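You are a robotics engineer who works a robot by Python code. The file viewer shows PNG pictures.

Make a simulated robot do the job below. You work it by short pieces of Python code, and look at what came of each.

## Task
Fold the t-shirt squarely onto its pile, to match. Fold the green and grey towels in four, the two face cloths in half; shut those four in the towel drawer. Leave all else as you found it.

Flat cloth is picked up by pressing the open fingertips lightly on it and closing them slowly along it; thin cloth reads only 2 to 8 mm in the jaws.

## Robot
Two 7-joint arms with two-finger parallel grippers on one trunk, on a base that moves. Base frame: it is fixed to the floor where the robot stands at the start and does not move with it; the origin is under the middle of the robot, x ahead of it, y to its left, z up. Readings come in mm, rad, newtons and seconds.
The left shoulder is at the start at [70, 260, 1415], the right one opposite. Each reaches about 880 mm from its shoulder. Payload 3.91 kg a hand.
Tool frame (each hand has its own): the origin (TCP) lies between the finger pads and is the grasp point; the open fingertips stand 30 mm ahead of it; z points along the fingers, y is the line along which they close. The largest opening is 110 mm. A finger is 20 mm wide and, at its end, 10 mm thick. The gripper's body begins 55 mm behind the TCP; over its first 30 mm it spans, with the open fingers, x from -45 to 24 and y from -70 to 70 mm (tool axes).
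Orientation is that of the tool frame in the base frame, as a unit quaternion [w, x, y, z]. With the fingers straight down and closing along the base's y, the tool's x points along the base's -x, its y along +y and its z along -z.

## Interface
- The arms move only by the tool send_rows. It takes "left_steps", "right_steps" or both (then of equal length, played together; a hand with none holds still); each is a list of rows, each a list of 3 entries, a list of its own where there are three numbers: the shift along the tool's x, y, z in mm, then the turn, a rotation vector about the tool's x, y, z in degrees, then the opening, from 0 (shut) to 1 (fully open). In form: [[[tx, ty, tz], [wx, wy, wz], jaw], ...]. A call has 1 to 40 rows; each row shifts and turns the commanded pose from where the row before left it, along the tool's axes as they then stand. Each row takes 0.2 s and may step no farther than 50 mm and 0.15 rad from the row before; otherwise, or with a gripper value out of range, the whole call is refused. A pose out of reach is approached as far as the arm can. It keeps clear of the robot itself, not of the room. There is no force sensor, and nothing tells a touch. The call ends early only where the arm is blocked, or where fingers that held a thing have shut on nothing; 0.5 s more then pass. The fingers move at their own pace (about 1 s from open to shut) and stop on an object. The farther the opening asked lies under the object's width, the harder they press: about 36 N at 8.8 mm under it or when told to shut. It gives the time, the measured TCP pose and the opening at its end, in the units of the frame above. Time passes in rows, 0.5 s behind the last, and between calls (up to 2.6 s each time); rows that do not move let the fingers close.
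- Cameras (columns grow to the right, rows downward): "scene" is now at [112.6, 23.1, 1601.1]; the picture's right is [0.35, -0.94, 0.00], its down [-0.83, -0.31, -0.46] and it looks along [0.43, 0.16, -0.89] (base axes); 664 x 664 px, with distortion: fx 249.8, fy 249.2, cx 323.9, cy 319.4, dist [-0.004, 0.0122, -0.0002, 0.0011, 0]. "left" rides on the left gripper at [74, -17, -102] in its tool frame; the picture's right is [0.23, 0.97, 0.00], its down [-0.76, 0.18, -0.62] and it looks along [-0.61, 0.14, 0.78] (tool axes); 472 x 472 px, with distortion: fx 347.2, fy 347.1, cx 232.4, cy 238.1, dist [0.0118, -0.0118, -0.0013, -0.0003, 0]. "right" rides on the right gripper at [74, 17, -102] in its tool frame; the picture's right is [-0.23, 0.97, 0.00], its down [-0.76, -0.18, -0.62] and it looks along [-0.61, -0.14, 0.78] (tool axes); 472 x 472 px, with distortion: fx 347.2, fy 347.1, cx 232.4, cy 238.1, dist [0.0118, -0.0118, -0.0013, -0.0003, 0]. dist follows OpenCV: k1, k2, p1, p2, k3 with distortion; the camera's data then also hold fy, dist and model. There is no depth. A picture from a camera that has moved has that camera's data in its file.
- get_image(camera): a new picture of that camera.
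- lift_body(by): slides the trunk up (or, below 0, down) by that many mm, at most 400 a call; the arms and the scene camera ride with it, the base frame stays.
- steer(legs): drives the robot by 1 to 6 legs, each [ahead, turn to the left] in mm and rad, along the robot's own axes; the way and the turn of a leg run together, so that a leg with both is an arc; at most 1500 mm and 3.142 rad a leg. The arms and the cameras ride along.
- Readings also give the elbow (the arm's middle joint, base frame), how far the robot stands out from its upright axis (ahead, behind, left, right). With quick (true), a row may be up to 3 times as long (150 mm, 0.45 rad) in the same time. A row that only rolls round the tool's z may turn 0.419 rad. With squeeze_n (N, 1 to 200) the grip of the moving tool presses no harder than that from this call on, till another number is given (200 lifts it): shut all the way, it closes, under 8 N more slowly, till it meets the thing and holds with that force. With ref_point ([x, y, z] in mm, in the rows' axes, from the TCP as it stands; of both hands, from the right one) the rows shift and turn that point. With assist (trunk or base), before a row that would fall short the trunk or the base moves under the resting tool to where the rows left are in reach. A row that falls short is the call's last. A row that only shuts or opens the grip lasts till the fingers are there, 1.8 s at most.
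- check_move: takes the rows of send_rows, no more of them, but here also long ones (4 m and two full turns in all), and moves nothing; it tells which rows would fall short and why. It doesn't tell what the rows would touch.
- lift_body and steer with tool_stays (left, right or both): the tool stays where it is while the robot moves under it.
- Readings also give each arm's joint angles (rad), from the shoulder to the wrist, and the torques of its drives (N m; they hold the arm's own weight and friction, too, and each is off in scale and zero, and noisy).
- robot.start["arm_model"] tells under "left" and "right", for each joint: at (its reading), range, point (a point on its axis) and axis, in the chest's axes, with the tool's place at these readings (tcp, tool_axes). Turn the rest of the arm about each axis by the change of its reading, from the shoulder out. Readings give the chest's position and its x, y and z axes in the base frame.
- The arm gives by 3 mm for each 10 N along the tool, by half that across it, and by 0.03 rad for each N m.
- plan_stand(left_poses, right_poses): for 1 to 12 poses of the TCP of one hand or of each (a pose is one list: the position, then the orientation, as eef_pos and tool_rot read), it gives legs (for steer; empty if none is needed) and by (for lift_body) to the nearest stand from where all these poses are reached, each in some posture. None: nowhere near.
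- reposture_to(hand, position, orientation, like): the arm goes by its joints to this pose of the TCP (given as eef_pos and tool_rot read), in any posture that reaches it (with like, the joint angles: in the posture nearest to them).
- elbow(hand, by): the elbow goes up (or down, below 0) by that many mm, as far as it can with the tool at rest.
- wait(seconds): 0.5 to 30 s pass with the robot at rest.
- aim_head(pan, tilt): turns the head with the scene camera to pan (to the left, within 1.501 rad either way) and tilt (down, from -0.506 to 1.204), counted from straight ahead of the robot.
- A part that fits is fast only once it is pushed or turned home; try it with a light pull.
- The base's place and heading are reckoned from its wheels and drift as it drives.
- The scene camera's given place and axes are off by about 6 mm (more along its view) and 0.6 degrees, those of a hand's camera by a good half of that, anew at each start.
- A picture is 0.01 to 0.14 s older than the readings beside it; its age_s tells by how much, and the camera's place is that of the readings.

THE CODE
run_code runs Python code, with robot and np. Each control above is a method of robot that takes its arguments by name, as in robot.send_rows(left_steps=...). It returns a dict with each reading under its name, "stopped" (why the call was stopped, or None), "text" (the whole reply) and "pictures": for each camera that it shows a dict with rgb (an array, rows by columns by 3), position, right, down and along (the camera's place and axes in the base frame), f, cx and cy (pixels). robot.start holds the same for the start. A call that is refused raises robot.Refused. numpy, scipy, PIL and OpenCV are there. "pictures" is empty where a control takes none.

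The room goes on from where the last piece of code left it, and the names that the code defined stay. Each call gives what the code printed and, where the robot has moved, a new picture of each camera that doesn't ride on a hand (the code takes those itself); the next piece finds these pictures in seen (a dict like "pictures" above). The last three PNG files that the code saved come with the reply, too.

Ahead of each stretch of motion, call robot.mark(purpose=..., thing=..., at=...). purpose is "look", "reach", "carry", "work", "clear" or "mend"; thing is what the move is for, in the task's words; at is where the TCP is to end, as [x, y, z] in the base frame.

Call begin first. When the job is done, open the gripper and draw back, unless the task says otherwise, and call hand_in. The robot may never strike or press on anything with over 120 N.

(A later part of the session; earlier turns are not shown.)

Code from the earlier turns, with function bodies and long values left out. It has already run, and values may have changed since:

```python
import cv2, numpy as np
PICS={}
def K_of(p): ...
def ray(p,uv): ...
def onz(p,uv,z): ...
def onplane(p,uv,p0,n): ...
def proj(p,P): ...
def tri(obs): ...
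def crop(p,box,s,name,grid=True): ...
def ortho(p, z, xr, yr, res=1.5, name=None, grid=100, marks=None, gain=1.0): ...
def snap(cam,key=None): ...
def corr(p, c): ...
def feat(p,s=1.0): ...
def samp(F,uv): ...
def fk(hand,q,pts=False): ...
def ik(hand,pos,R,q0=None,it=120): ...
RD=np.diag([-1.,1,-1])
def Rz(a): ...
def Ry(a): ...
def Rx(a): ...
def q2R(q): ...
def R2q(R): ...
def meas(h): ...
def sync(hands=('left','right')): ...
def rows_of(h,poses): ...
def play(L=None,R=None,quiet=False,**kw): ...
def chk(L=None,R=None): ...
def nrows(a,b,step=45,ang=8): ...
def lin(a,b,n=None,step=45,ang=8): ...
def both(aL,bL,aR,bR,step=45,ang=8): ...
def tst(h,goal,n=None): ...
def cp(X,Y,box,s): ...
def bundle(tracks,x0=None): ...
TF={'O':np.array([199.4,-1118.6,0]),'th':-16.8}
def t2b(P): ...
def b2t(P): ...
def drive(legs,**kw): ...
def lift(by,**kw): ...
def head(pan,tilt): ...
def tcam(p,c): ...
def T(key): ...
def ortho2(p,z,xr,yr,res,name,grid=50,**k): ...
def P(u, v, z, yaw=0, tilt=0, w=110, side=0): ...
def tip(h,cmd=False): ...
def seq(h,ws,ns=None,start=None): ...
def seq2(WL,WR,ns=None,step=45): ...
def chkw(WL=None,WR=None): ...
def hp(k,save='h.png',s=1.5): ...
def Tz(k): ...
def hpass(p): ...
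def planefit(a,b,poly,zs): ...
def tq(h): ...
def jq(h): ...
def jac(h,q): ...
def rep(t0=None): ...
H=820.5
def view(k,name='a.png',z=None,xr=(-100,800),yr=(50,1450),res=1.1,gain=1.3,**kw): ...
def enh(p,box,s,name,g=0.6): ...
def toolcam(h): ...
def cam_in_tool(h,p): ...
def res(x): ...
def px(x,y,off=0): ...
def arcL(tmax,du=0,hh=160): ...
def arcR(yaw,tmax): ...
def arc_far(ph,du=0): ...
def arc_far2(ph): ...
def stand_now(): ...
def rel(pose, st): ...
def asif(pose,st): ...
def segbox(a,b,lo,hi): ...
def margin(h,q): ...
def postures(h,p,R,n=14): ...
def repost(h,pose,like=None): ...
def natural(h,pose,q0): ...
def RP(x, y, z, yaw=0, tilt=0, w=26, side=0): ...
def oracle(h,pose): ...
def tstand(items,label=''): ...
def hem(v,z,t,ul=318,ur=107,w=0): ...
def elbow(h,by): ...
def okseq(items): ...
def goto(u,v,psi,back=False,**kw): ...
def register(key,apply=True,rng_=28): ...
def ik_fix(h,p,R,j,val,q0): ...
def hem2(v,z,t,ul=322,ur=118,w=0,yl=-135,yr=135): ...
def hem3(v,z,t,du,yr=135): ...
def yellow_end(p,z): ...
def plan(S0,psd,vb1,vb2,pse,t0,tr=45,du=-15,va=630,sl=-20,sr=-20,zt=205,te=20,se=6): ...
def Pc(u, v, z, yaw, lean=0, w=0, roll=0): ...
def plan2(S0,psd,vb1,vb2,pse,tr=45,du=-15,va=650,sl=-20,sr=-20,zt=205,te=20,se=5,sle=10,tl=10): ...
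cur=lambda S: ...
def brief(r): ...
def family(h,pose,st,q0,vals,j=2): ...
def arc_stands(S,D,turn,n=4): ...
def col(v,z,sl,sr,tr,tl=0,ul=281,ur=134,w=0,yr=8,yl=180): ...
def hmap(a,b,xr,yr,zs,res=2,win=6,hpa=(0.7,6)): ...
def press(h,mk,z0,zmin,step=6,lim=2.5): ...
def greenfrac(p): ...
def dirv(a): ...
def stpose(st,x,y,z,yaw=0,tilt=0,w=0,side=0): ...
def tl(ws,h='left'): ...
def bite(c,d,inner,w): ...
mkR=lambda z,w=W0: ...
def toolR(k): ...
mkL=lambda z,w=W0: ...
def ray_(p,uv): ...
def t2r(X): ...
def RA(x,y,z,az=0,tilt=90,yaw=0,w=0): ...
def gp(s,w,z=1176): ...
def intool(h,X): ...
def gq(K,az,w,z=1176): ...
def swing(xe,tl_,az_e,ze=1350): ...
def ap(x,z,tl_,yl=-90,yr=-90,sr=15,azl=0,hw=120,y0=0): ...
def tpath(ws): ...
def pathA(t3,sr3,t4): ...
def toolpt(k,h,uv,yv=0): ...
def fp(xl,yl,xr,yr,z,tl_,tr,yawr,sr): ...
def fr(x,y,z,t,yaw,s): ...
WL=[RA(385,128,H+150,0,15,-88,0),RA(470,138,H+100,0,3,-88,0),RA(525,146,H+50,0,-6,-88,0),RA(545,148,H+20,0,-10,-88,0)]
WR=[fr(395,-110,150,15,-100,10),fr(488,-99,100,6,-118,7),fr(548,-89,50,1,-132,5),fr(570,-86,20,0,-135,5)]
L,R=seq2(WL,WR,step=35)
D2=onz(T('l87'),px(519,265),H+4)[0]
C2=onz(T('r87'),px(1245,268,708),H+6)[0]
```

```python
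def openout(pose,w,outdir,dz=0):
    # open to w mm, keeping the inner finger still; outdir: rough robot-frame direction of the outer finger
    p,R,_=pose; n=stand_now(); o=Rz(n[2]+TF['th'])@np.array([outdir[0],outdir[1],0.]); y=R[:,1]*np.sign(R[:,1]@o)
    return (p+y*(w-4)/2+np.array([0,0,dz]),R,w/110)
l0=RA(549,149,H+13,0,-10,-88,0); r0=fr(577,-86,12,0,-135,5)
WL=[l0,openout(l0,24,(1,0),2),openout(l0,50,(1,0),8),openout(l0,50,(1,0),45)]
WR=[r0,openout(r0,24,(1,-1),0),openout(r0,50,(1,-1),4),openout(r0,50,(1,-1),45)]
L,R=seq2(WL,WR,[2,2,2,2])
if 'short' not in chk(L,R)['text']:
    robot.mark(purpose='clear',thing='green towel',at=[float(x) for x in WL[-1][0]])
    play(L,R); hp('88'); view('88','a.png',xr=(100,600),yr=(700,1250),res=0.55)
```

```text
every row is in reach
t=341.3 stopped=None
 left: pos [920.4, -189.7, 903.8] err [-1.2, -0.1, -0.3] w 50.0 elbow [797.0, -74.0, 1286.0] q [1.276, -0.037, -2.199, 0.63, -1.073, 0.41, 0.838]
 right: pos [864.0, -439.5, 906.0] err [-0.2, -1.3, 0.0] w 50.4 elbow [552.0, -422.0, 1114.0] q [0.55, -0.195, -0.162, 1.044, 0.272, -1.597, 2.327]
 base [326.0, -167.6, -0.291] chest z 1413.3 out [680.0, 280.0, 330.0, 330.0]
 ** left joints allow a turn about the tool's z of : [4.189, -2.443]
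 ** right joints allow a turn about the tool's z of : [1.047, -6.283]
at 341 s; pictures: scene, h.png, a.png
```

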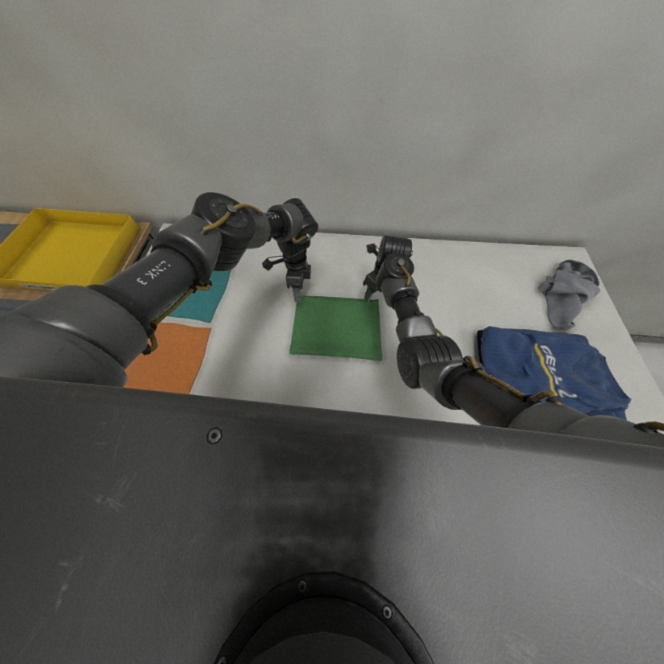

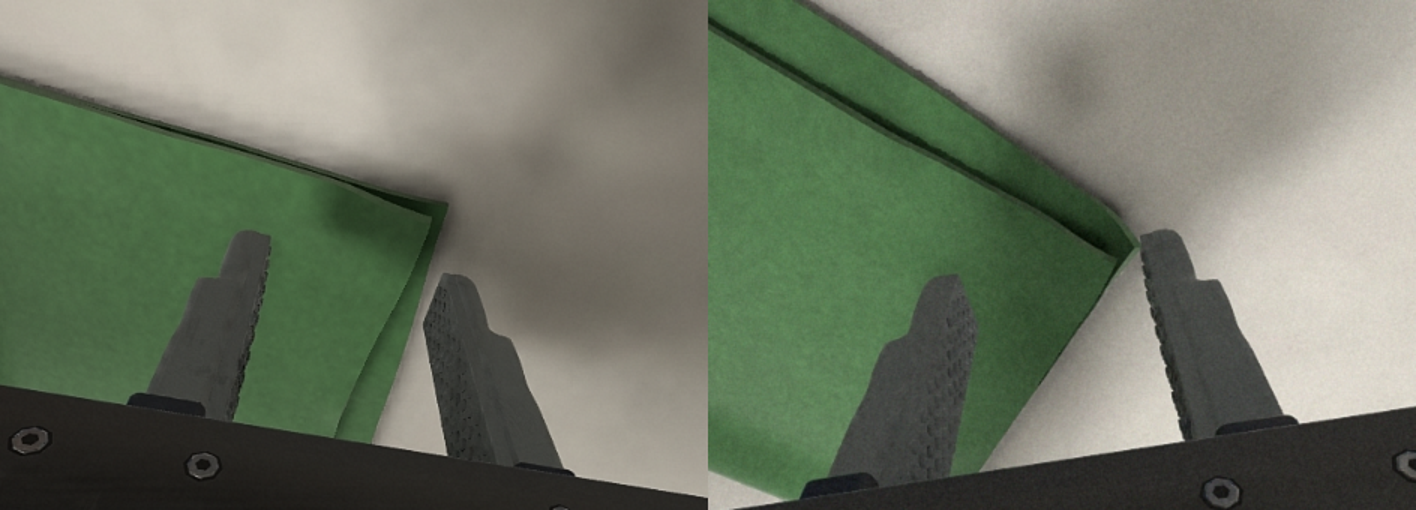

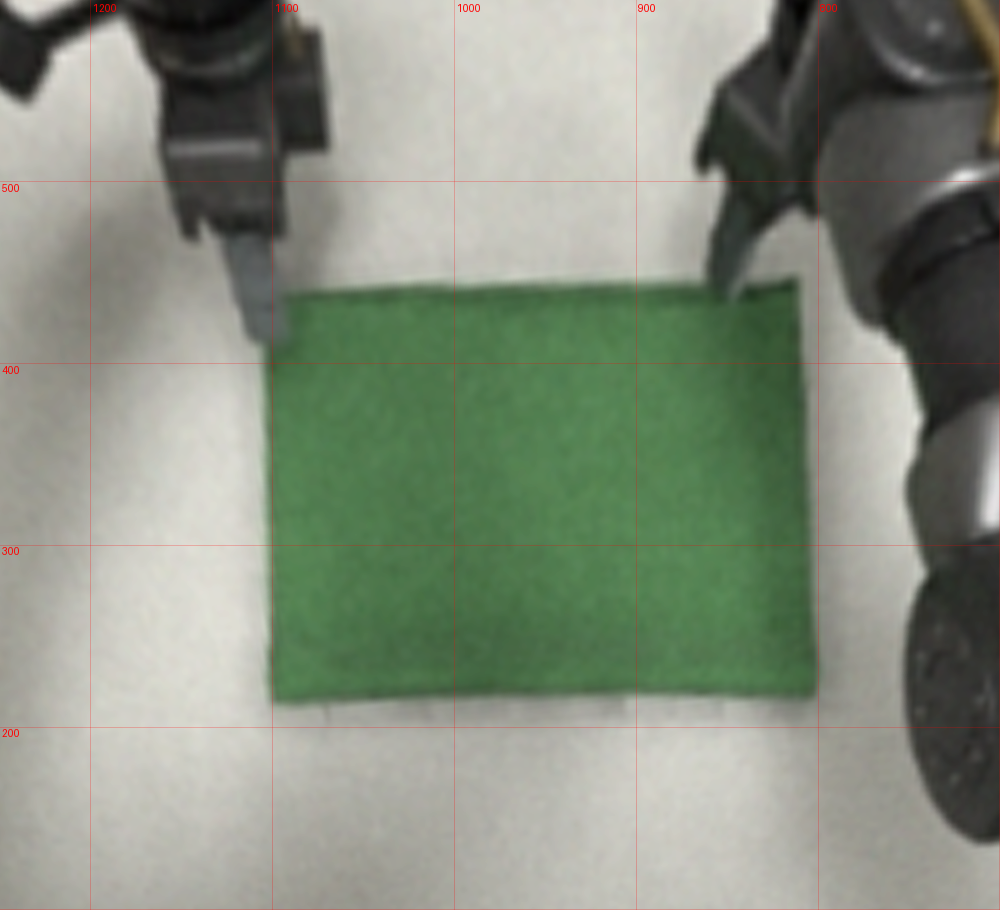

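```python
robot.mark(purpose='reach',thing='towel drawer',at=[float(x) for x in t2b([-20,1420,698])])
WL=[RA(500,230,H+130,0,25,-90,60)];WR=[RP(470,-230,H+160,-70,25,60)]
L,R=seq2(WL,WR)
if 'short' not in chk(L,R)['text']:
    play(L,R,quiet=True)
    drive([[-240,0],[0,float(np.radians(55))]])
    PICS['s89']=snap('scene'); register('s89'); print(stand_now())
    enh(PICS['s89'],(180,170,480,420),4,'a.png',0.6)
```

```text
every row is in reach
t=348.5 stopped=None
 left: pos [336.3, 382.8, 977.3] err [0.0, 0.0, 0.0] w 59.8 elbow [127.0, 496.0, 1335.0] q [1.372, 0.579, -2.044, 1.96, -0.939, -0.785, 1.246]
 right: pos [595.6, 0.7, 1008.4] err [0.0, 0.0, 0.0] w 60.5 elbow [329.0, -233.0, 1036.0] q [0.003, -0.012, -0.031, 2.152, -0.168, -1.723, 1.412]
 base [91.1, -97.2, 0.663] chest z 1414.1 out [540.0, 280.0, 520.0, 320.0]
 base in table frame [-405.  953.] 53.8
register [5.22 7.67 0.73] {'far': (30, -0.0), 'right': (0, 0.0), 'left': (1, -0.0)}
(np.float64(-400.7070973495802), np.float64(950.6079503146938), np.float64(54.51229542139884), 1414.1)
at 349 s; pictures: scene, a.png
```

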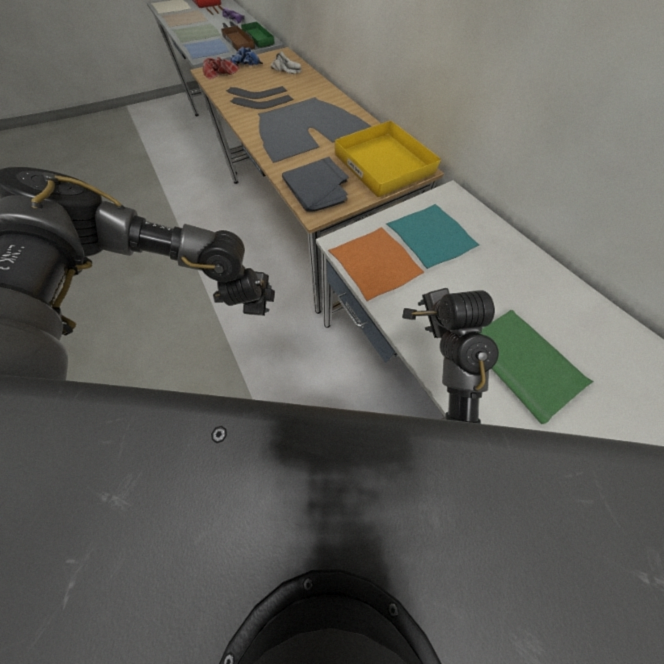

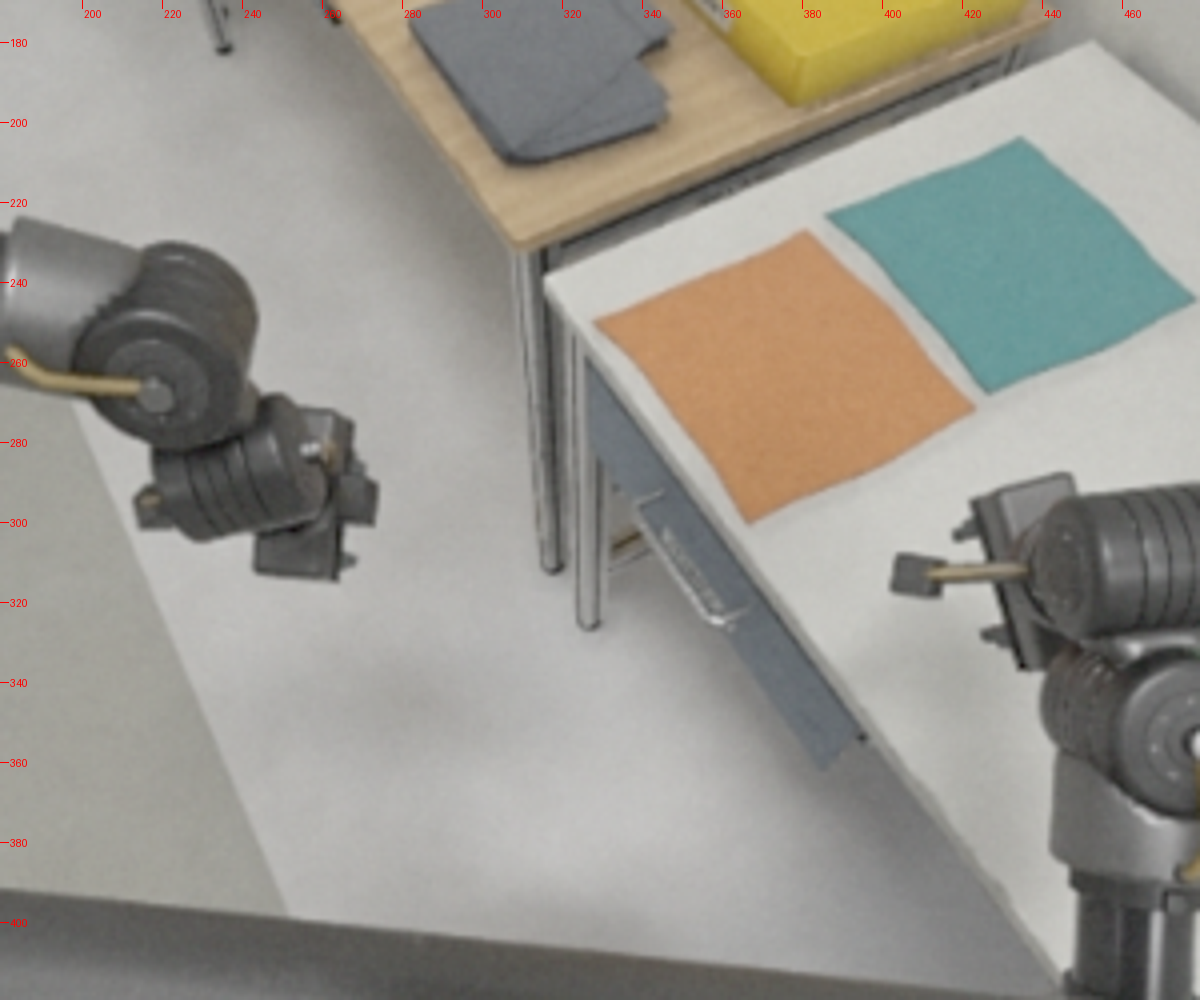

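```python
p=T('s89')
for z in (690,698,710): print(z,[onz(p,q,z)[0][:2].round().tolist() for q in [(338.5,296.5),(358.5,325.5),(345.5,292.5),(366,321.5)]])
def onu(p,uv,u): d=ray(p,uv)[0]; return p['position']+d*(u-p['position'][0])/d[0]
for u in (15,25): print(u,[onu(p,q,u).round().tolist() for q in [(385,362),(395.5,354),(327,283),(327,260),(345.5,292.5),(366,321.5)]])
print([onz(p,q,H)[0][:2].round().tolist() for q in [(315.5,238),(328,250),(366.5,300.5),(423.5,271.5),(381,227),(386,223),(426.5,267.5),(478.5,244),(435,203.5)]])
def TA(u,v,z,az=0,tilt=90,yaw=0,w=0):
    R=Rz(TF['th']+az)@Ry(-tilt)@Rz(yaw)@RD
    return (t2b([u,v,z])-30*R[:,2],R,w/110)
n=stand_now()
for cz in (1300,1240):
    st=(n[0],n[1],n[2],cz); Rp=asif(stpose(st,520,-230,cz-300,-70,50,60),st)
    items=[(TA(u,1400,z,15,t,-90,50),stpose(st,520,-230,cz-300,-70,50,60),st) for u,z,t in [(-200,780,50),(-90,720,70),(0,690,75),(-120,690,75),(-240,690,75),(-360,690,75)]]
    print(cz,okseq(items))
```

```text
690 [[-10.0, 1520.0], [-11.0, 1362.0], [27.0, 1523.0], [25.0, 1362.0]]
698 [[-13.0, 1516.0], [-14.0, 1360.0], [24.0, 1519.0], [22.0, 1360.0]]
710 [[-17.0, 1510.0], [-18.0, 1355.0], [19.0, 1512.0], [17.0, 1355.0]]
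15 [[15.0, 1195.0, 626.0], [15.0, 1180.0, 762.0], [15.0, 1663.0, 597.0], [15.0, 1663.0, 766.0], [15.0, 1507.0, 720.0], [15.0, 1353.0, 716.0]]
25 [[25.0, 1199.0, 598.0], [25.0, 1184.0, 738.0], [25.0, 1680.0, 568.0], [25.0, 1680.0, 742.0], [25.0, 1520.0, 695.0], [25.0, 1362.0, 691.0]]
[[9.0, 1749.0], [21.0, 1666.0], [23.0, 1388.0], [285.0, 1387.0], [282.0, 1663.0], [315.0, 1672.0], [308.0, 1396.0], [568.0, 1384.0], [578.0, 1660.0]]
1300 l:3  meet the robot's body
1240 OK
at 349 s; pictures: scene
```

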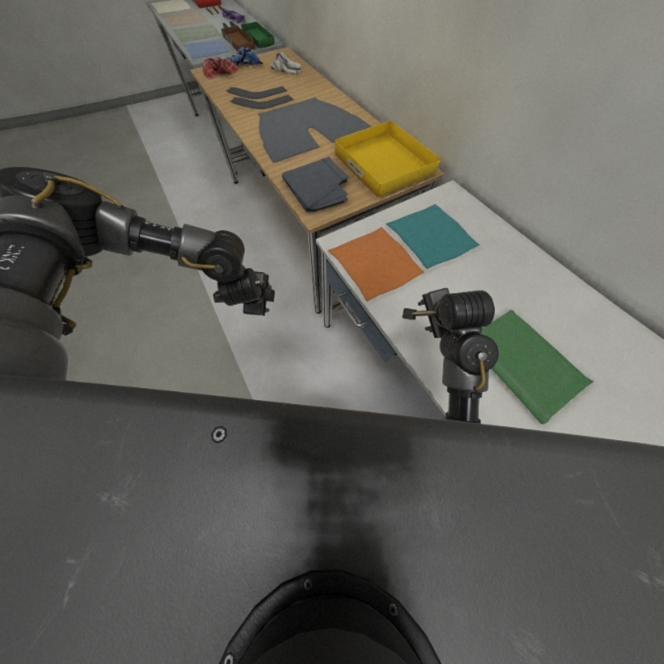

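```python
WL=[TA(-230,1400,790+175,15,45,-90,55)];WR=[RP(520,-230,1115,-70,50,60)]
L,R=seq2(WL,WR)
if 'short' not in chk(L,R)['text']:
    play(L,R,quiet=True); lift(-175)
    L=seq('left',[TA(-100,1410,715,15,75,-90,55)])
    if 'short' not in chk(L,None)['text']:
        play(L,None); PICS['l90']=snap('left'); PICS['s90']=snap('scene'); enh(PICS['l90'],(0,0,472,340),2.5,'h.png',0.6); enh(PICS['s90'],(280,230,430,380),6,'a.png',0.6)
```

```text
every row is in reach
t=352.9 stopped=None
 left: pos [361.6, 285.4, 812.2] err [0.0, 0.0, 0.0] w 56.9 elbow [61.0, 499.0, 1104.0] q [1.164, 0.712, -2.136, 2.093, 0.129, -0.82, -0.197]
 right: pos [624.1, 26.6, 959.7] err [0.0, 0.0, 0.0] w 60.5 elbow [373.0, -237.0, 865.0] q [0.091, 0.072, -0.079, 2.374, -0.272, -1.585, 1.604]
 base [91.1, -97.2, 0.663] chest z 1238.5 out [540.0, 280.0, 570.0, 340.0]
every row is in reach
t=354.2 stopped=None
 left: pos [480.4, 258.2, 722.6] err [-0.7, -0.3, -0.2] w 56.9 elbow [108.1, 381.0, 961.0] q [0.745, 0.356, -2.047, 1.295, 0.819, -0.267, -0.499]
 right: pos [624.2, 26.7, 959.2] err [0.1, 0.1, -0.5] w 60.5 elbow [373.0, -238.0, 866.0] q [0.089, 0.073, -0.079, 2.372, -0.274, -1.583, 1.607]
 base [91.1, -97.2, 0.663] chest z 1239.0 out [560.0, 280.0, 450.0, 340.0]
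 ** left joints allow a turn about the tool's z of : [2.793, -4.887]
at 354 s; pictures: scene, h.png, a.png
```

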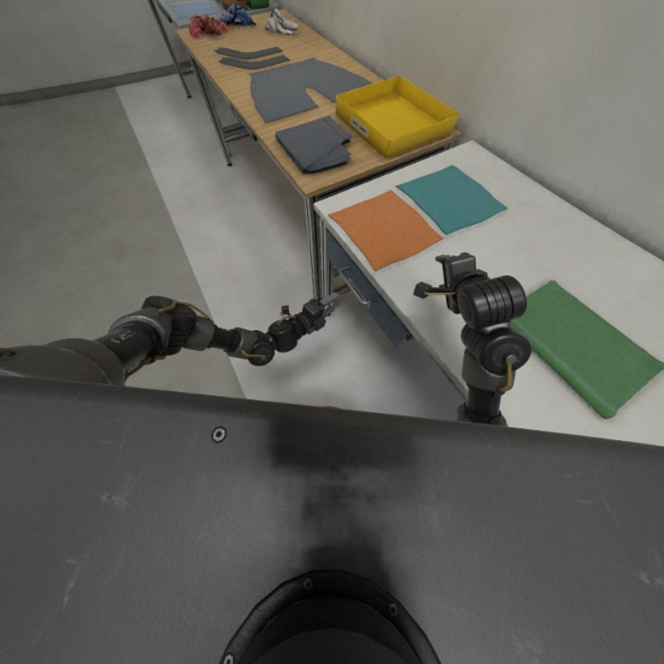

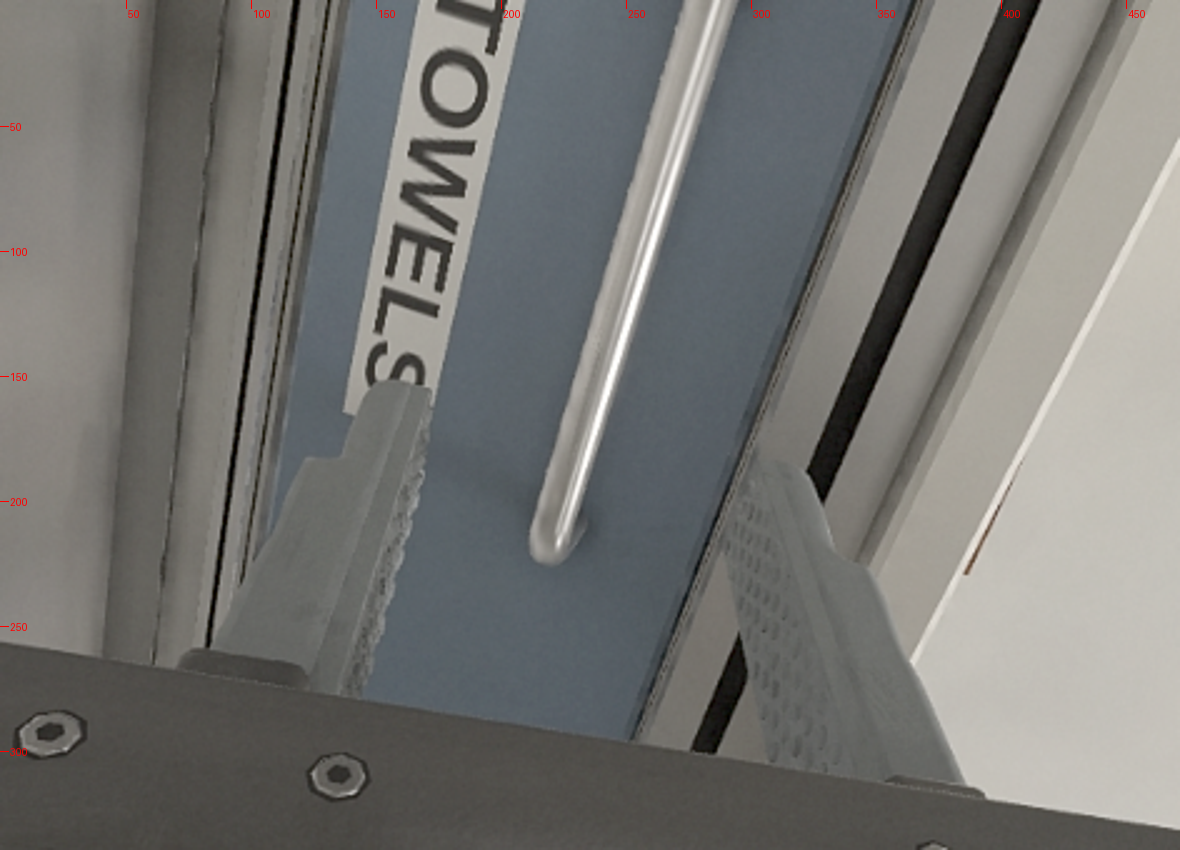

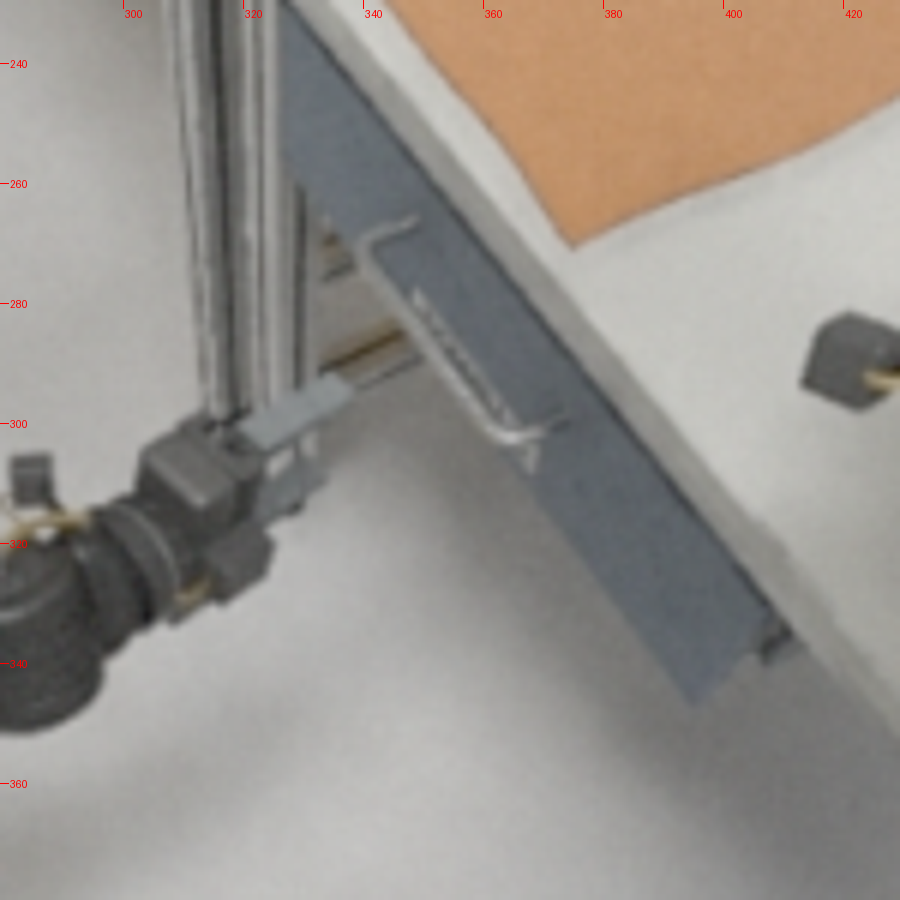

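```python
pl=T('l90');ps=T('s90')
X,r=tri([(pl,(220,215)),(ps,(363.5,302))]); print(X.round(1),r)
X2,r=tri([(pl,(227,211)),(ps,(373.5,299.5))]); print(X2.round(1),r)
print(onz(ps,(340,270),X[2]), onu(pl,(281,0),X[0]), onu(pl,(246,120),X[0]))
print('front top',onu(pl,(365,0),X2[0]),onu(pl,(252,296),X2[0]),'bottom',onu(pl,(140,0),X2[0]),onu(pl,(108,215),X2[0]))
print('table edge',onz(pl,(460,55),H),onz(pl,(365,265),H), onu(pl,(460,55),0),onu(pl,(365,265),0))
print('front right edge',onu(ps,(395,347),X2[0]),onu(ps,(408,331),X2[0]))
```

```text
[ -14.3 1363.9  701.4] [[-0.6, 0.5], [-0.0, -0.2]]
[  20.8 1356.   701.2] [[-1.1, 1.0], [-0.0, -0.4]]
[[ -13.41  1517.698  701.421]] [ -14.326 1500.428  699.731] [ -14.326 1432.426  700.125]
front top [  20.762 1521.017  746.461] [  20.762 1289.065  746.044] bottom [  20.762 1483.346  599.041] [  20.762 1316.342  600.959]
table edge [[  37.934 1511.55   820.5  ]] [[  14.928 1354.729  820.5  ]] [   0.    1503.511  808.912] [   0.    1360.095  815.545]
front right edge [  20.762 1198.299  606.927] [  20.762 1193.376  752.294]
at 354 s; pictures: none, as the robot has not moved
```

```python
hv=1432
L=seq('left',[TA(-40,hv-10,706,12,80,-90,45),TA(3,hv,697.5,10,80,-90,45),TA(3,hv,697.5,10,80,-90,0)],[2,2,1])
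L2=seq('left',[TA(-20,hv,697.5,10,80,-90,0),TA(-230,hv,697.5,14,80,-90,0),TA(-250,hv,697.5,14,80,-90,0)],[2,7,2],start=L[-1])
if 'short' not in chk(L+L2,None)['text']:
    play(L,None,squeeze_n=25); rep()
    if 5<meas('left')[2]<16:
        robot.mark(purpose='work',thing='towel drawer',at=[float(x) for x in L2[-1][0]])
        play(L2,None); rep()
    PICS['s91']=snap('scene'); enh(PICS['s91'],(200,200,440,400),5,'a.png',0.6)
```

```text
every row is in reach
t=357.1 stopped=None
 left: pos [586.0, 252.0, 702.4] err [0.3, -0.8, -0.3] w 11.9 elbow [183.0, 274.0, 938.0] q [0.677, 0.012, -1.904, 0.56, 0.709, 0.136, -0.278]
 right: pos [624.5, 26.8, 958.8] err [0.4, 0.2, -0.9] w 60.5 elbow [373.0, -238.0, 866.0] q [0.087, 0.073, -0.079, 2.372, -0.274, -1.581, 1.607]
 base [91.1, -97.2, 0.663] chest z 1238.9 out [630.0, 280.0, 320.0, 340.0]
 ** left joints allow a turn about the tool's z of : [3.316, -5.061]
left cmd [   3.  1432.   697.5] err [ 0.5 -0.7 -0.2] w 11.9 tq [18.39 -5.17  2.54  1.75  1.83  0.48  0.29]
right cmd [  88.4 1239.7  940.5] err [ 0.3  0.3 -0.9] w 60.5 tq [12.16  0.12  0.95  6.5   0.3   0.62  0.  ]
t=359.6 stopped=None
 left: pos [343.7, 323.2, 702.4] err [0.7, 0.5, -0.3] w 12.2 elbow [11.0, 408.0, 960.0] q [0.613, 0.583, -2.126, 1.283, 1.084, 0.023, -0.503]
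 right: pos [624.0, 26.6, 959.0] err [-0.1, 0.0, -0.7] w 60.5 elbow [373.0, -239.0, 866.0] q [0.087, 0.073, -0.079, 2.372, -0.276, -1.58, 1.609]
 base [91.1, -97.2, 0.663] chest z 1239.3 out [540.0, 280.0, 530.0, 340.0]
 ** left joints allow a turn about the tool's z of : [2.618, -5.061]
left cmd [-250.  1432.   697.5] err [ 0.7  0.2 -0.1] w 12.2 tq [10.29  7.17  1.81  1.67  1.37  0.    0.44]
right cmd [  88.4 1239.7  940.5] err [-0.1 -0.  -0.7] w 60.5 tq [12.6   0.17  0.96  6.64  0.24  0.54  0.02]
at 360 s; pictures: scene, a.png
```

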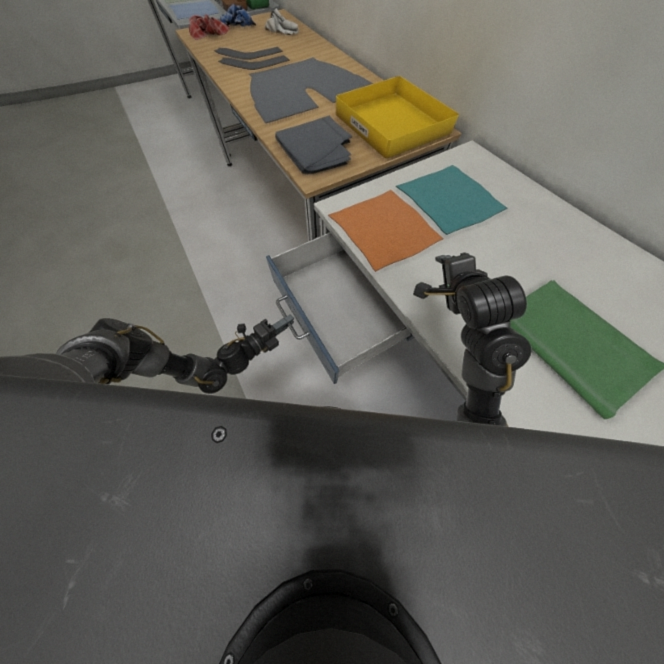

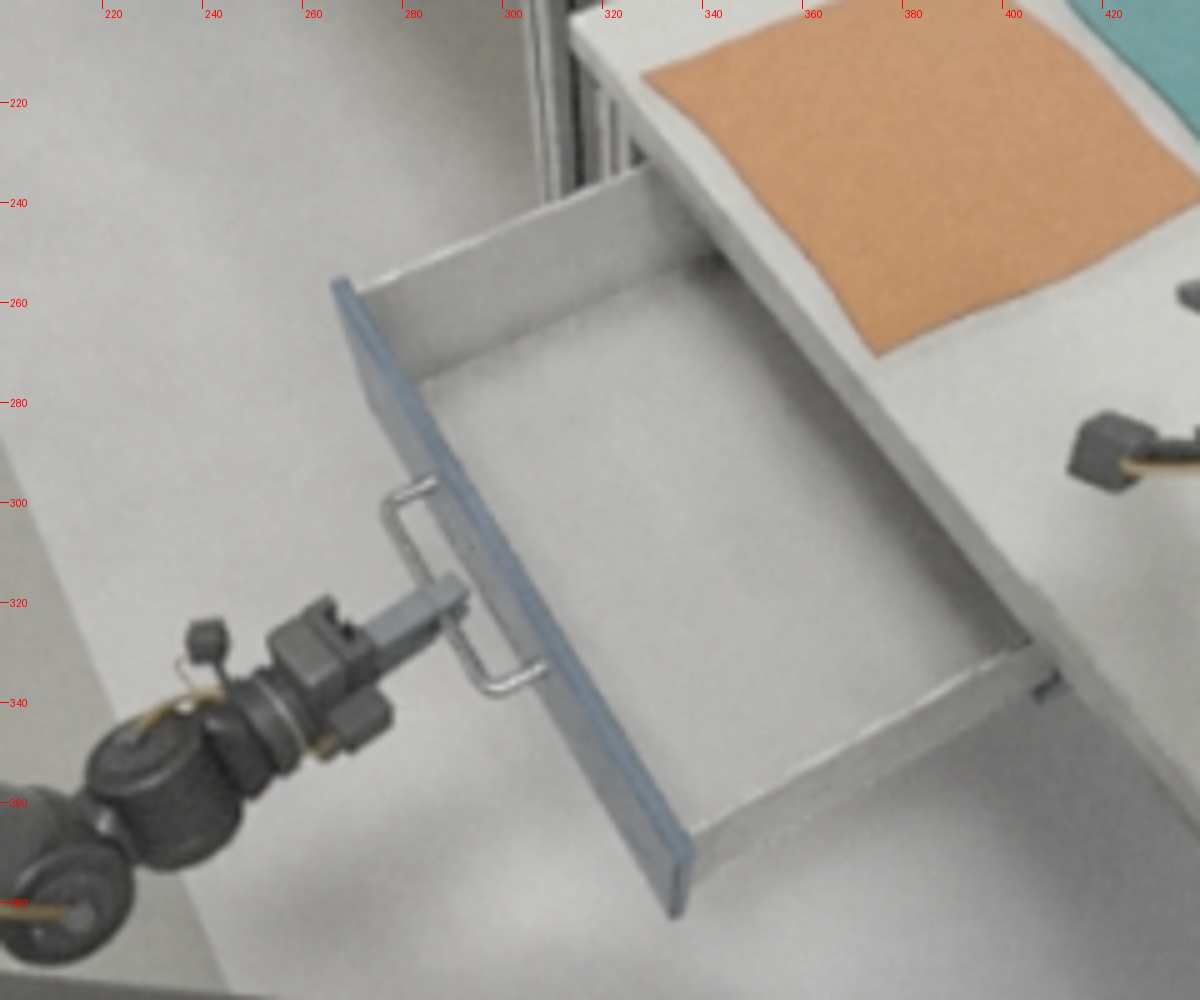

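```python
for ut,az in ((-310,16),(-350,18)):
    L=seq('left',[TA(ut,hv,697.5,az,80,-90,0)],[4])
    if 'short' in chk(L,None)['text']: break
    play(L,None,quiet=True); rep()
    if (tip('left')-tip('left',True))[0]>3 or meas('left')[2]<8: break
PICS['s92']=snap('scene'); enh(PICS['s92'],(200,200,440,410),5,'a.png',0.6)
```

```text
every row is in reach
left cmd [-310.  1432.   697.5] err [-0.3  0.9 -0.1] w 12.2 tq [8.38 9.03 1.26 2.56 1.04 0.16 0.43]
right cmd [  88.4 1239.7  940.5] err [-0.2  0.  -0.8] w 60.5 tq [12.74 -0.34  0.99  6.62  0.35  0.54 -0.04]
every row is in reach
left cmd [-350.  1432.   697.5] err [1.2 1.4 0.1] w 12.2 tq [ 6.17 10.15  0.61  2.17  1.02  0.02  0.48]
right cmd [  88.4 1239.7  940.5] err [-0.   0.1 -0.6] w 60.5 tq [11.9   0.36  0.83  6.52  0.18  0.62  0.05]
at 362 s; pictures: scene, a.png
```

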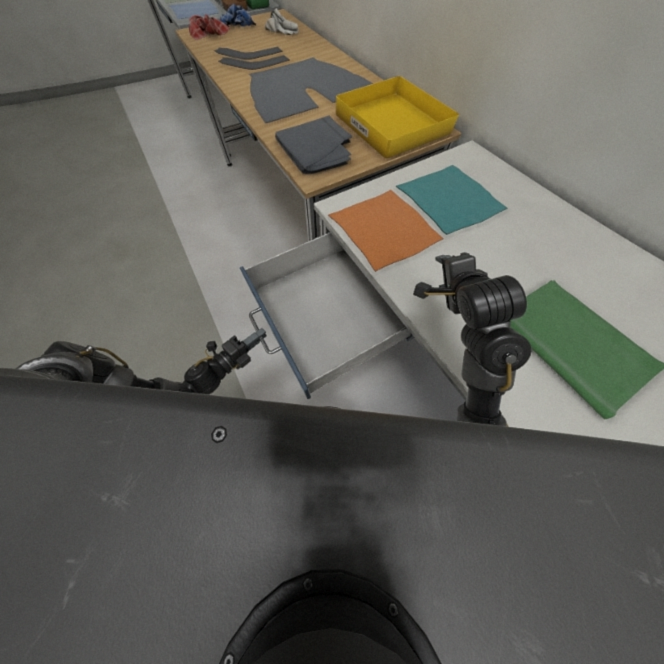

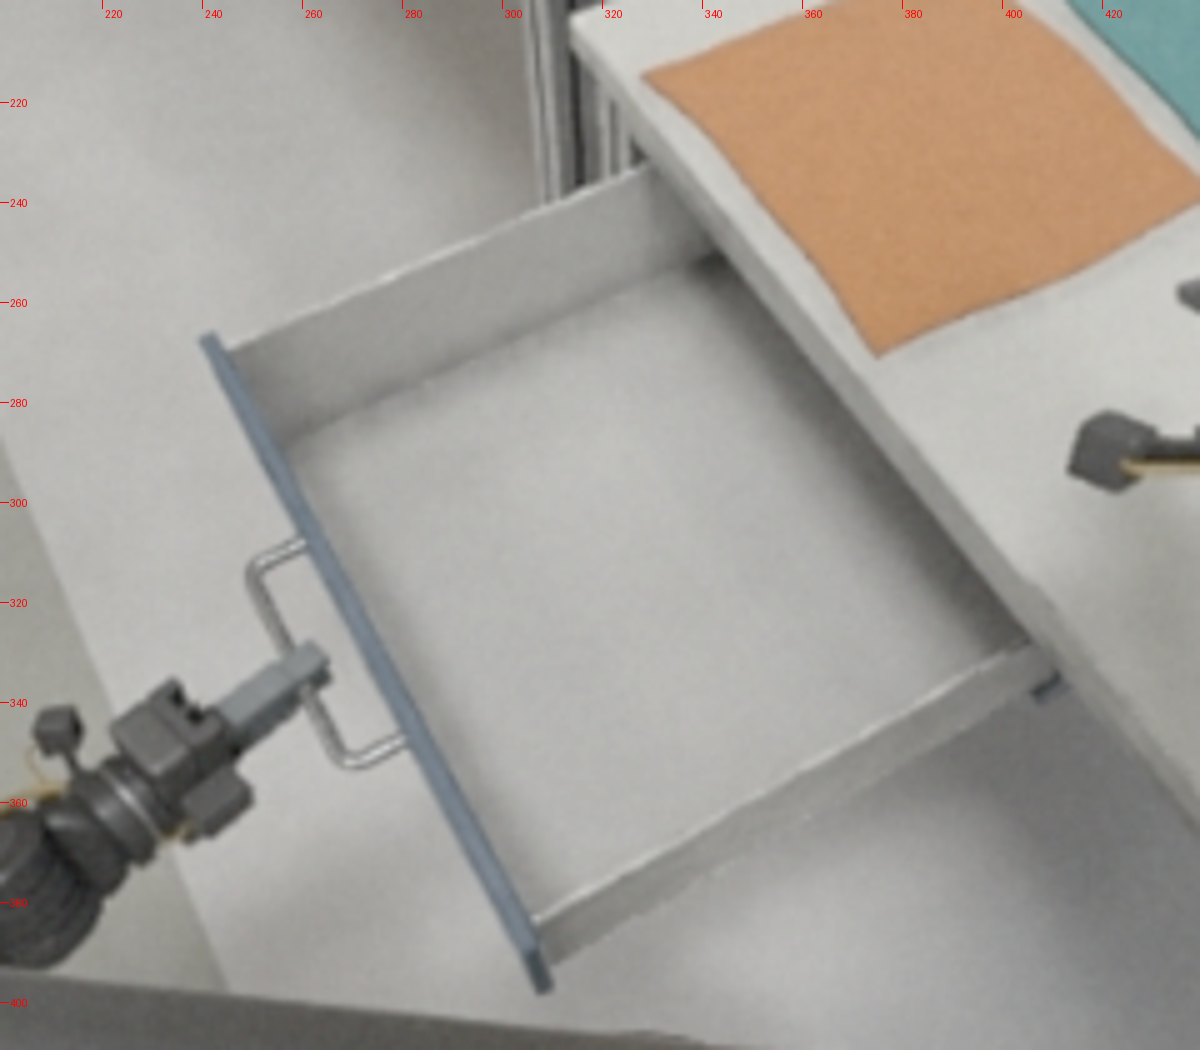

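```python
p=T('s92')
print('front top',[onz(p,q,746)[0][:2].round().tolist() for q in [(239.3,267.5),(242.5,266),(305,392),(309,389.5)]])
for z in (720,728,736): print('rims',z,[onz(p,q,z)[0][:2].round().tolist() for q in [(246,269),(329,232.5),(307,383),(405,328)]])
for z in (604,610,616): print('floor',z,[onz(p,q,z)[0][:2].round().tolist() for q in [(257,288),(343,250),(400,325)]])
print('handle',onz(p,(250,313),700.5),onz(p,(269.5,352),700.5))
print('table edge',[onz(p,q,H)[0][:2].round().tolist() for q in [(314,203),(360,260),(410,320),(439,358)]])
```

```text
front top [[-326.0, 1671.0], [-314.0, 1672.0], [-324.0, 1189.0], [-312.0, 1189.0]]
rims 720 [[-308.0, 1677.0], [35.0, 1681.0], [-307.0, 1213.0], [36.0, 1213.0]]
rims 728 [[-308.0, 1670.0], [31.0, 1674.0], [-307.0, 1212.0], [32.0, 1211.0]]
rims 736 [[-308.0, 1663.0], [27.0, 1667.0], [-308.0, 1210.0], [28.0, 1209.0]]
floor 604 [[-300.0, 1669.0], [96.0, 1666.0], [89.0, 1258.0]]
floor 610 [[-300.0, 1665.0], [93.0, 1661.0], [86.0, 1257.0]]
floor 616 [[-301.0, 1660.0], [90.0, 1657.0], [83.0, 1255.0]]
handle [[-362.909 1515.768  700.5  ]] [[-362.096 1358.467  700.5  ]]
table edge [[8.0, 1742.0], [7.0, 1443.0], [10.0, 1202.0], [5.0, 1082.0]]
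at 362 s; pictures: none, as the robot has not moved
```

```python
def DP(u,v,z,yaw,tilt,w=0): return P(u,v,z,yaw,tilt,w)
SP=(-75,990,-12,1415)
def mid(a,b,f=0.5): return lin(a,b,2)[0]
for yl in (0,180):
  for SD in [(-404,1019,48,1240),(-404,1019,53,1240),(-360,1070,52,1240)]:
    n=stand_now(); S1=(n[0],n[1],n[2],1415)
    pre=[(stpose(SP,450,200,H+130,-60 if yl else -30,20,80),stpose(SP,400,-150,H+150,-30,25,80),SP)]
    pin=[(P(412,950,z,-yl*0.999,0,80),P(250,950,z,0,0,80),SP) for z in (H+40,H+5)]
    up=[(P(412,950,H+z,-yl*0.999,t,0),P(250,950,H+z,0,t,0),SP) for z,t in ((90,5),(180,20))]
    lay=[(P(u,1520,z,90-yl,t,0),P(u,1355,z,90,t,0),SD) for u,z,t in ((-60,830,25),(-10,780,30),(-80,700,30),(-150,622,30))]
    print(yl,SD,okseq(pre+pin+up),'||',okseq(pre+pin+up+lay))
```

```text
0 (-404, 1019, 48, 1240) OK || l:6, 7, 8, 9  meet the robot's body | r:6, 7, 9 (1 is at the shoulder)
0 (-404, 1019, 53, 1240) OK || l:6, 7, 8, 9  meet the robot's body | r:6, 7 (1 is at the shoulder)
0 (-360, 1070, 52, 1240) OK || l:6, 7, 8, 9  meet the robot's body | r:6, 7, 8 (1 is at the shoulder)
180 (-404, 1019, 48, 1240) OK || r:6, 7, 9 (1 is at the shoulder)
180 (-404, 1019, 53, 1240) OK || r:6, 7 (1 is at the shoulder)
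180 (-360, 1070, 52, 1240) OK || r:6, 7, 8 (1 is at the shoulder)
at 362 s; pictures: scene
```

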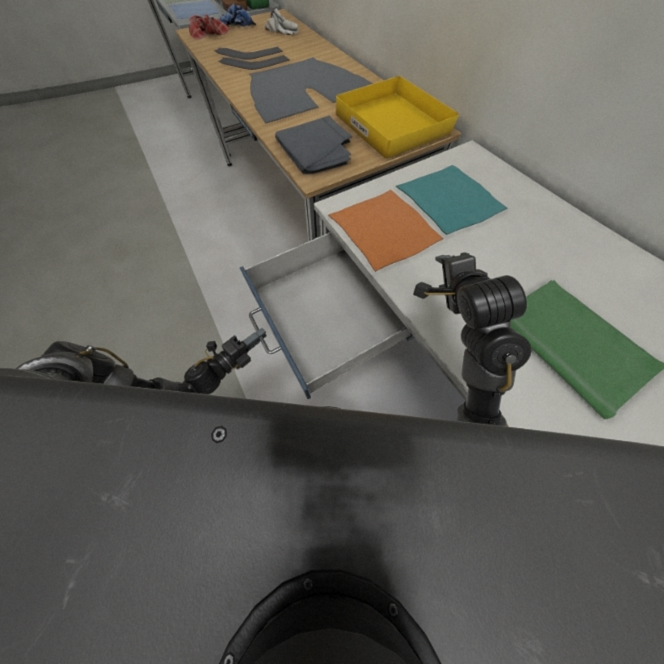

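```python
def oktxt(items):
    WL=[asif(l,s) for l,r,s in items]; WR=[asif(r,s) for l,r,s in items]
    t=robot.check_move(left_steps=rows_of('left',WL),right_steps=rows_of('right',WR))['text']
    import re
    return 'OK' if 'short' not in t else ' | '.join(l[:1]+re.search(r'(row .*?rad)',l).group(1).replace('(1 is at the shoulder)','') for l in t.split('\n') if 'short' in l)
for SD in [(-404,1019,48,1240),(-404,1019,53,1280),(-450,1060,45,1260)]:
  for tt in (10,20,30):
    lay=[(P(u,1520,z,-90,t,0),P(u,1355,z,90,t,0),SD) for u,z,t in ((-100,830,tt),(-20,780,tt),(-85,700,tt),(-155,622,tt))]
    print(SD,tt,oktxt(pre+pin+up+lay))
```

```text
(-404, 1019, 48, 1240) 10 rrow 6, 7, 8, 9 (row 6: joint 6 at its end ; short by 129.0 mm and 0.593 rad
(-404, 1019, 48, 1240) 20 rrow 6, 7, 8, 9 (row 6: joint 6 at its end ; short by 128.0 mm and 0.663 rad
(-404, 1019, 48, 1240) 30 rrow 6, 7, 9 (row 6: joint 6 at its end ; short by 125.0 mm and 0.733 rad
(-404, 1019, 53, 1280) 10 rrow 6, 7, 8 (row 6: joint 6 at its end ; short by 121.0 mm and 0.454 rad
(-404, 1019, 53, 1280) 20 rrow 6, 7, 8 (row 6: joint 6 at its end ; short by 138.0 mm and 0.576 rad
(-404, 1019, 53, 1280) 30 rrow 6, 7, 9 (row 6: joint 6 at its end ; short by 138.0 mm and 0.681 rad
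(-450, 1060, 45, 1260) 10 rrow 6, 7, 8, 9 (row 6: joint 6 at its end ; short by 132.0 mm and 0.593 rad
(-450, 1060, 45, 1260) 20 rrow 6, 7 (row 6: joint 6 at its end ; short by 139.0 mm and 0.681 rad
(-450, 1060, 45, 1260) 30 rrow 6, 7 (row 6: joint 6 at its end ; short by 138.0 mm and 0.768 rad
at 362 s; pictures: scene
```

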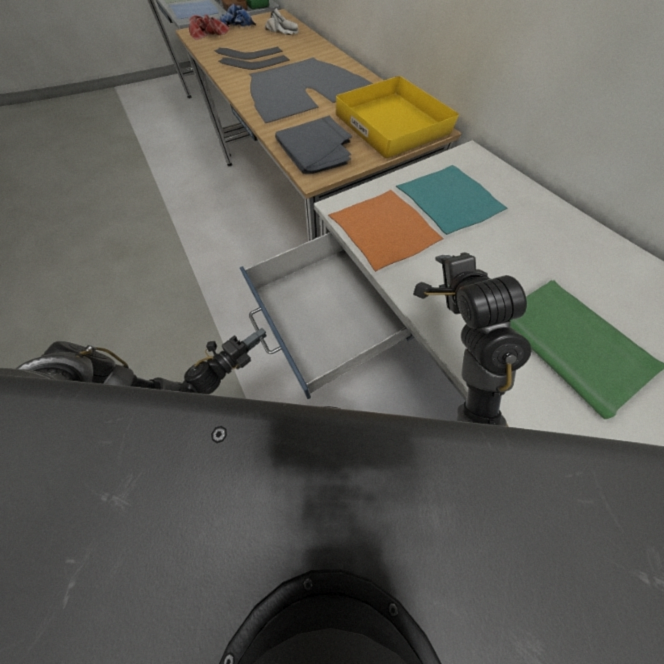

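```python
robot.mark(purpose='clear',thing='towel drawer',at=[float(x) for x in t2b([-410,1420,760])])
L=seq('left',[TA(-350,hv,697.5,18,80,-90,40),TA(-400,hv-15,712,22,75,-90,60),RA(460,220,800,0,35,-110,85)],[2,2,None])
if 'short' not in chk(L,None)['text']:
    play(L,None,squeeze_n=200)
    robot.mark(purpose='reach',thing='green towel',at=[float(x) for x in t2b([412,950,H+40])])
    lift(176)
    n=stand_now(); print(n, tip('left'),tip('right'))
    d=np.array([-75-n[0],990-n[1]]); hd=np.degrees(np.arctan2(d[1],d[0])); tr=2*(-12-hd); D=np.linalg.norm(d)/np.sinc(np.radians(tr)/2/np.pi)
    print(hd,tr,D)
    if tip('left')[2]>H+100:
        drive([[0,float(np.radians(hd-tr/2-n[2]))],[float(D),float(np.radians(tr))]])
        PICS['s93']=snap('scene'); register('s93'); print(stand_now())
```

```text
every row is in reach
t=367.9 stopped=None
 left: pos [305.1, 349.0, 822.8] err [0.4, 0.3, -1.8] w 84.6 elbow [-52.0, 204.0, 866.0] q [-0.079, 0.185, -0.15, 2.197, -0.539, -1.47, -1.15]
 right: pos [624.8, 26.5, 958.5] err [0.7, -0.1, -1.2] w 60.5 elbow [373.0, -239.0, 866.0] q [0.087, 0.075, -0.079, 2.372, -0.278, -1.58, 1.611]
 base [91.1, -97.2, 0.663] chest z 1239.6 out [540.0, 280.0, 390.0, 340.0]
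 ** left joints allow a turn about the tool's z of : [2.094, -4.887]
t=370.7 stopped=None
 left: pos [304.7, 349.2, 998.7] err [0.0, 0.0, 0.0] w 84.6 elbow [-52.0, 203.0, 1041.0] q [-0.08, 0.18, -0.143, 2.197, -0.546, -1.47, -1.154]
 right: pos [624.7, 27.1, 1134.1] err [0.0, 0.0, 0.0] w 60.5 elbow [373.0, -238.0, 1042.0] q [0.087, 0.073, -0.077, 2.37, -0.283, -1.58, 1.616]
 base [91.1, -97.2, 0.663] chest z 1415.3 out [540.0, 280.0, 380.0, 340.0]
(np.float64(-400.7070973495802), np.float64(950.6079503146938), np.float64(54.51229542139884), 1415.3) [-312.714 1453.313  974.195] [  88.842 1240.303 1114.859]
6.896040135675518 -37.79208027135104 334.10427204696333
t=375.0 stopped=None
 left: pos [905.4, -151.0, 999.6] err [0.0, 0.0, 0.0] w 84.6 elbow [622.0, 108.0, 1041.0] q [-0.08, 0.175, -0.138, 2.197, -0.546, -1.471, -1.159]
 right: pos [747.8, -577.1, 1135.6] err [0.0, 0.0, 0.0] w 60.5 elbow [403.0, -461.0, 1042.0] q [0.089, 0.07, -0.077, 2.37, -0.278, -1.587, 1.606]
 base [408.2, -149.5, -0.473] chest z 1415.3 out [540.0, 280.0, 380.0, 340.0]
 base in table frame [-82. 991.] -10.6
register [-5.89 -4.4  -0.68] {'far': (54, -0.0), 'right': (15, -0.0), 'left': (1, 1.4)}
(np.float64(-86.29898021830977), np.float64(991.7707672472258), np.float64(-11.260471472513476), 1415.3)
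at 375 s; pictures: scene
```

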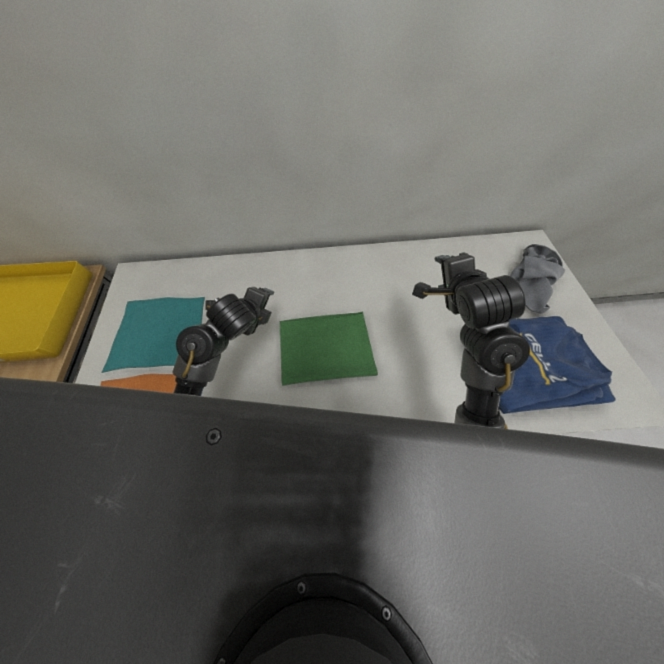

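```python
ortho(T('s93'),H+8,(150,500),(740,1160),res=0.4,name='a.png',grid=50,gain=1.4)
def outline(key,z,xr,yr,test):
    im=ortho(T(key),z,xr,yr,res=1.0).astype(float); m=test(im).astype(np.uint8)
    m=cv2.morphologyEx(m,cv2.MORPH_OPEN,np.ones((3,3),np.uint8))
    c=max(cv2.findContours(m,cv2.RETR_EXTERNAL,cv2.CHAIN_APPROX_NONE)[0],key=cv2.contourArea)
    for e in np.arange(4,60,2):
        a=cv2.approxPolyDP(c,e,True)
        if len(a)<=4: break
    return np.array([[xr[1]-q[1],yr[1]-q[0]] for q in a[:,0]],float),cv2.contourArea(c)
isg=lambda im:(im[...,1]>im[...,0]+14)&(im[...,1]>im[...,2]+14)
print(outline('s93',H+8,(150,500),(740,1160),isg))
```

```text
(array([[ 430., 1102.],
       [ 213., 1098.],
       [ 217.,  804.],
       [ 438.,  814.]]), 65372.0)
at 375 s; pictures: a.png
```

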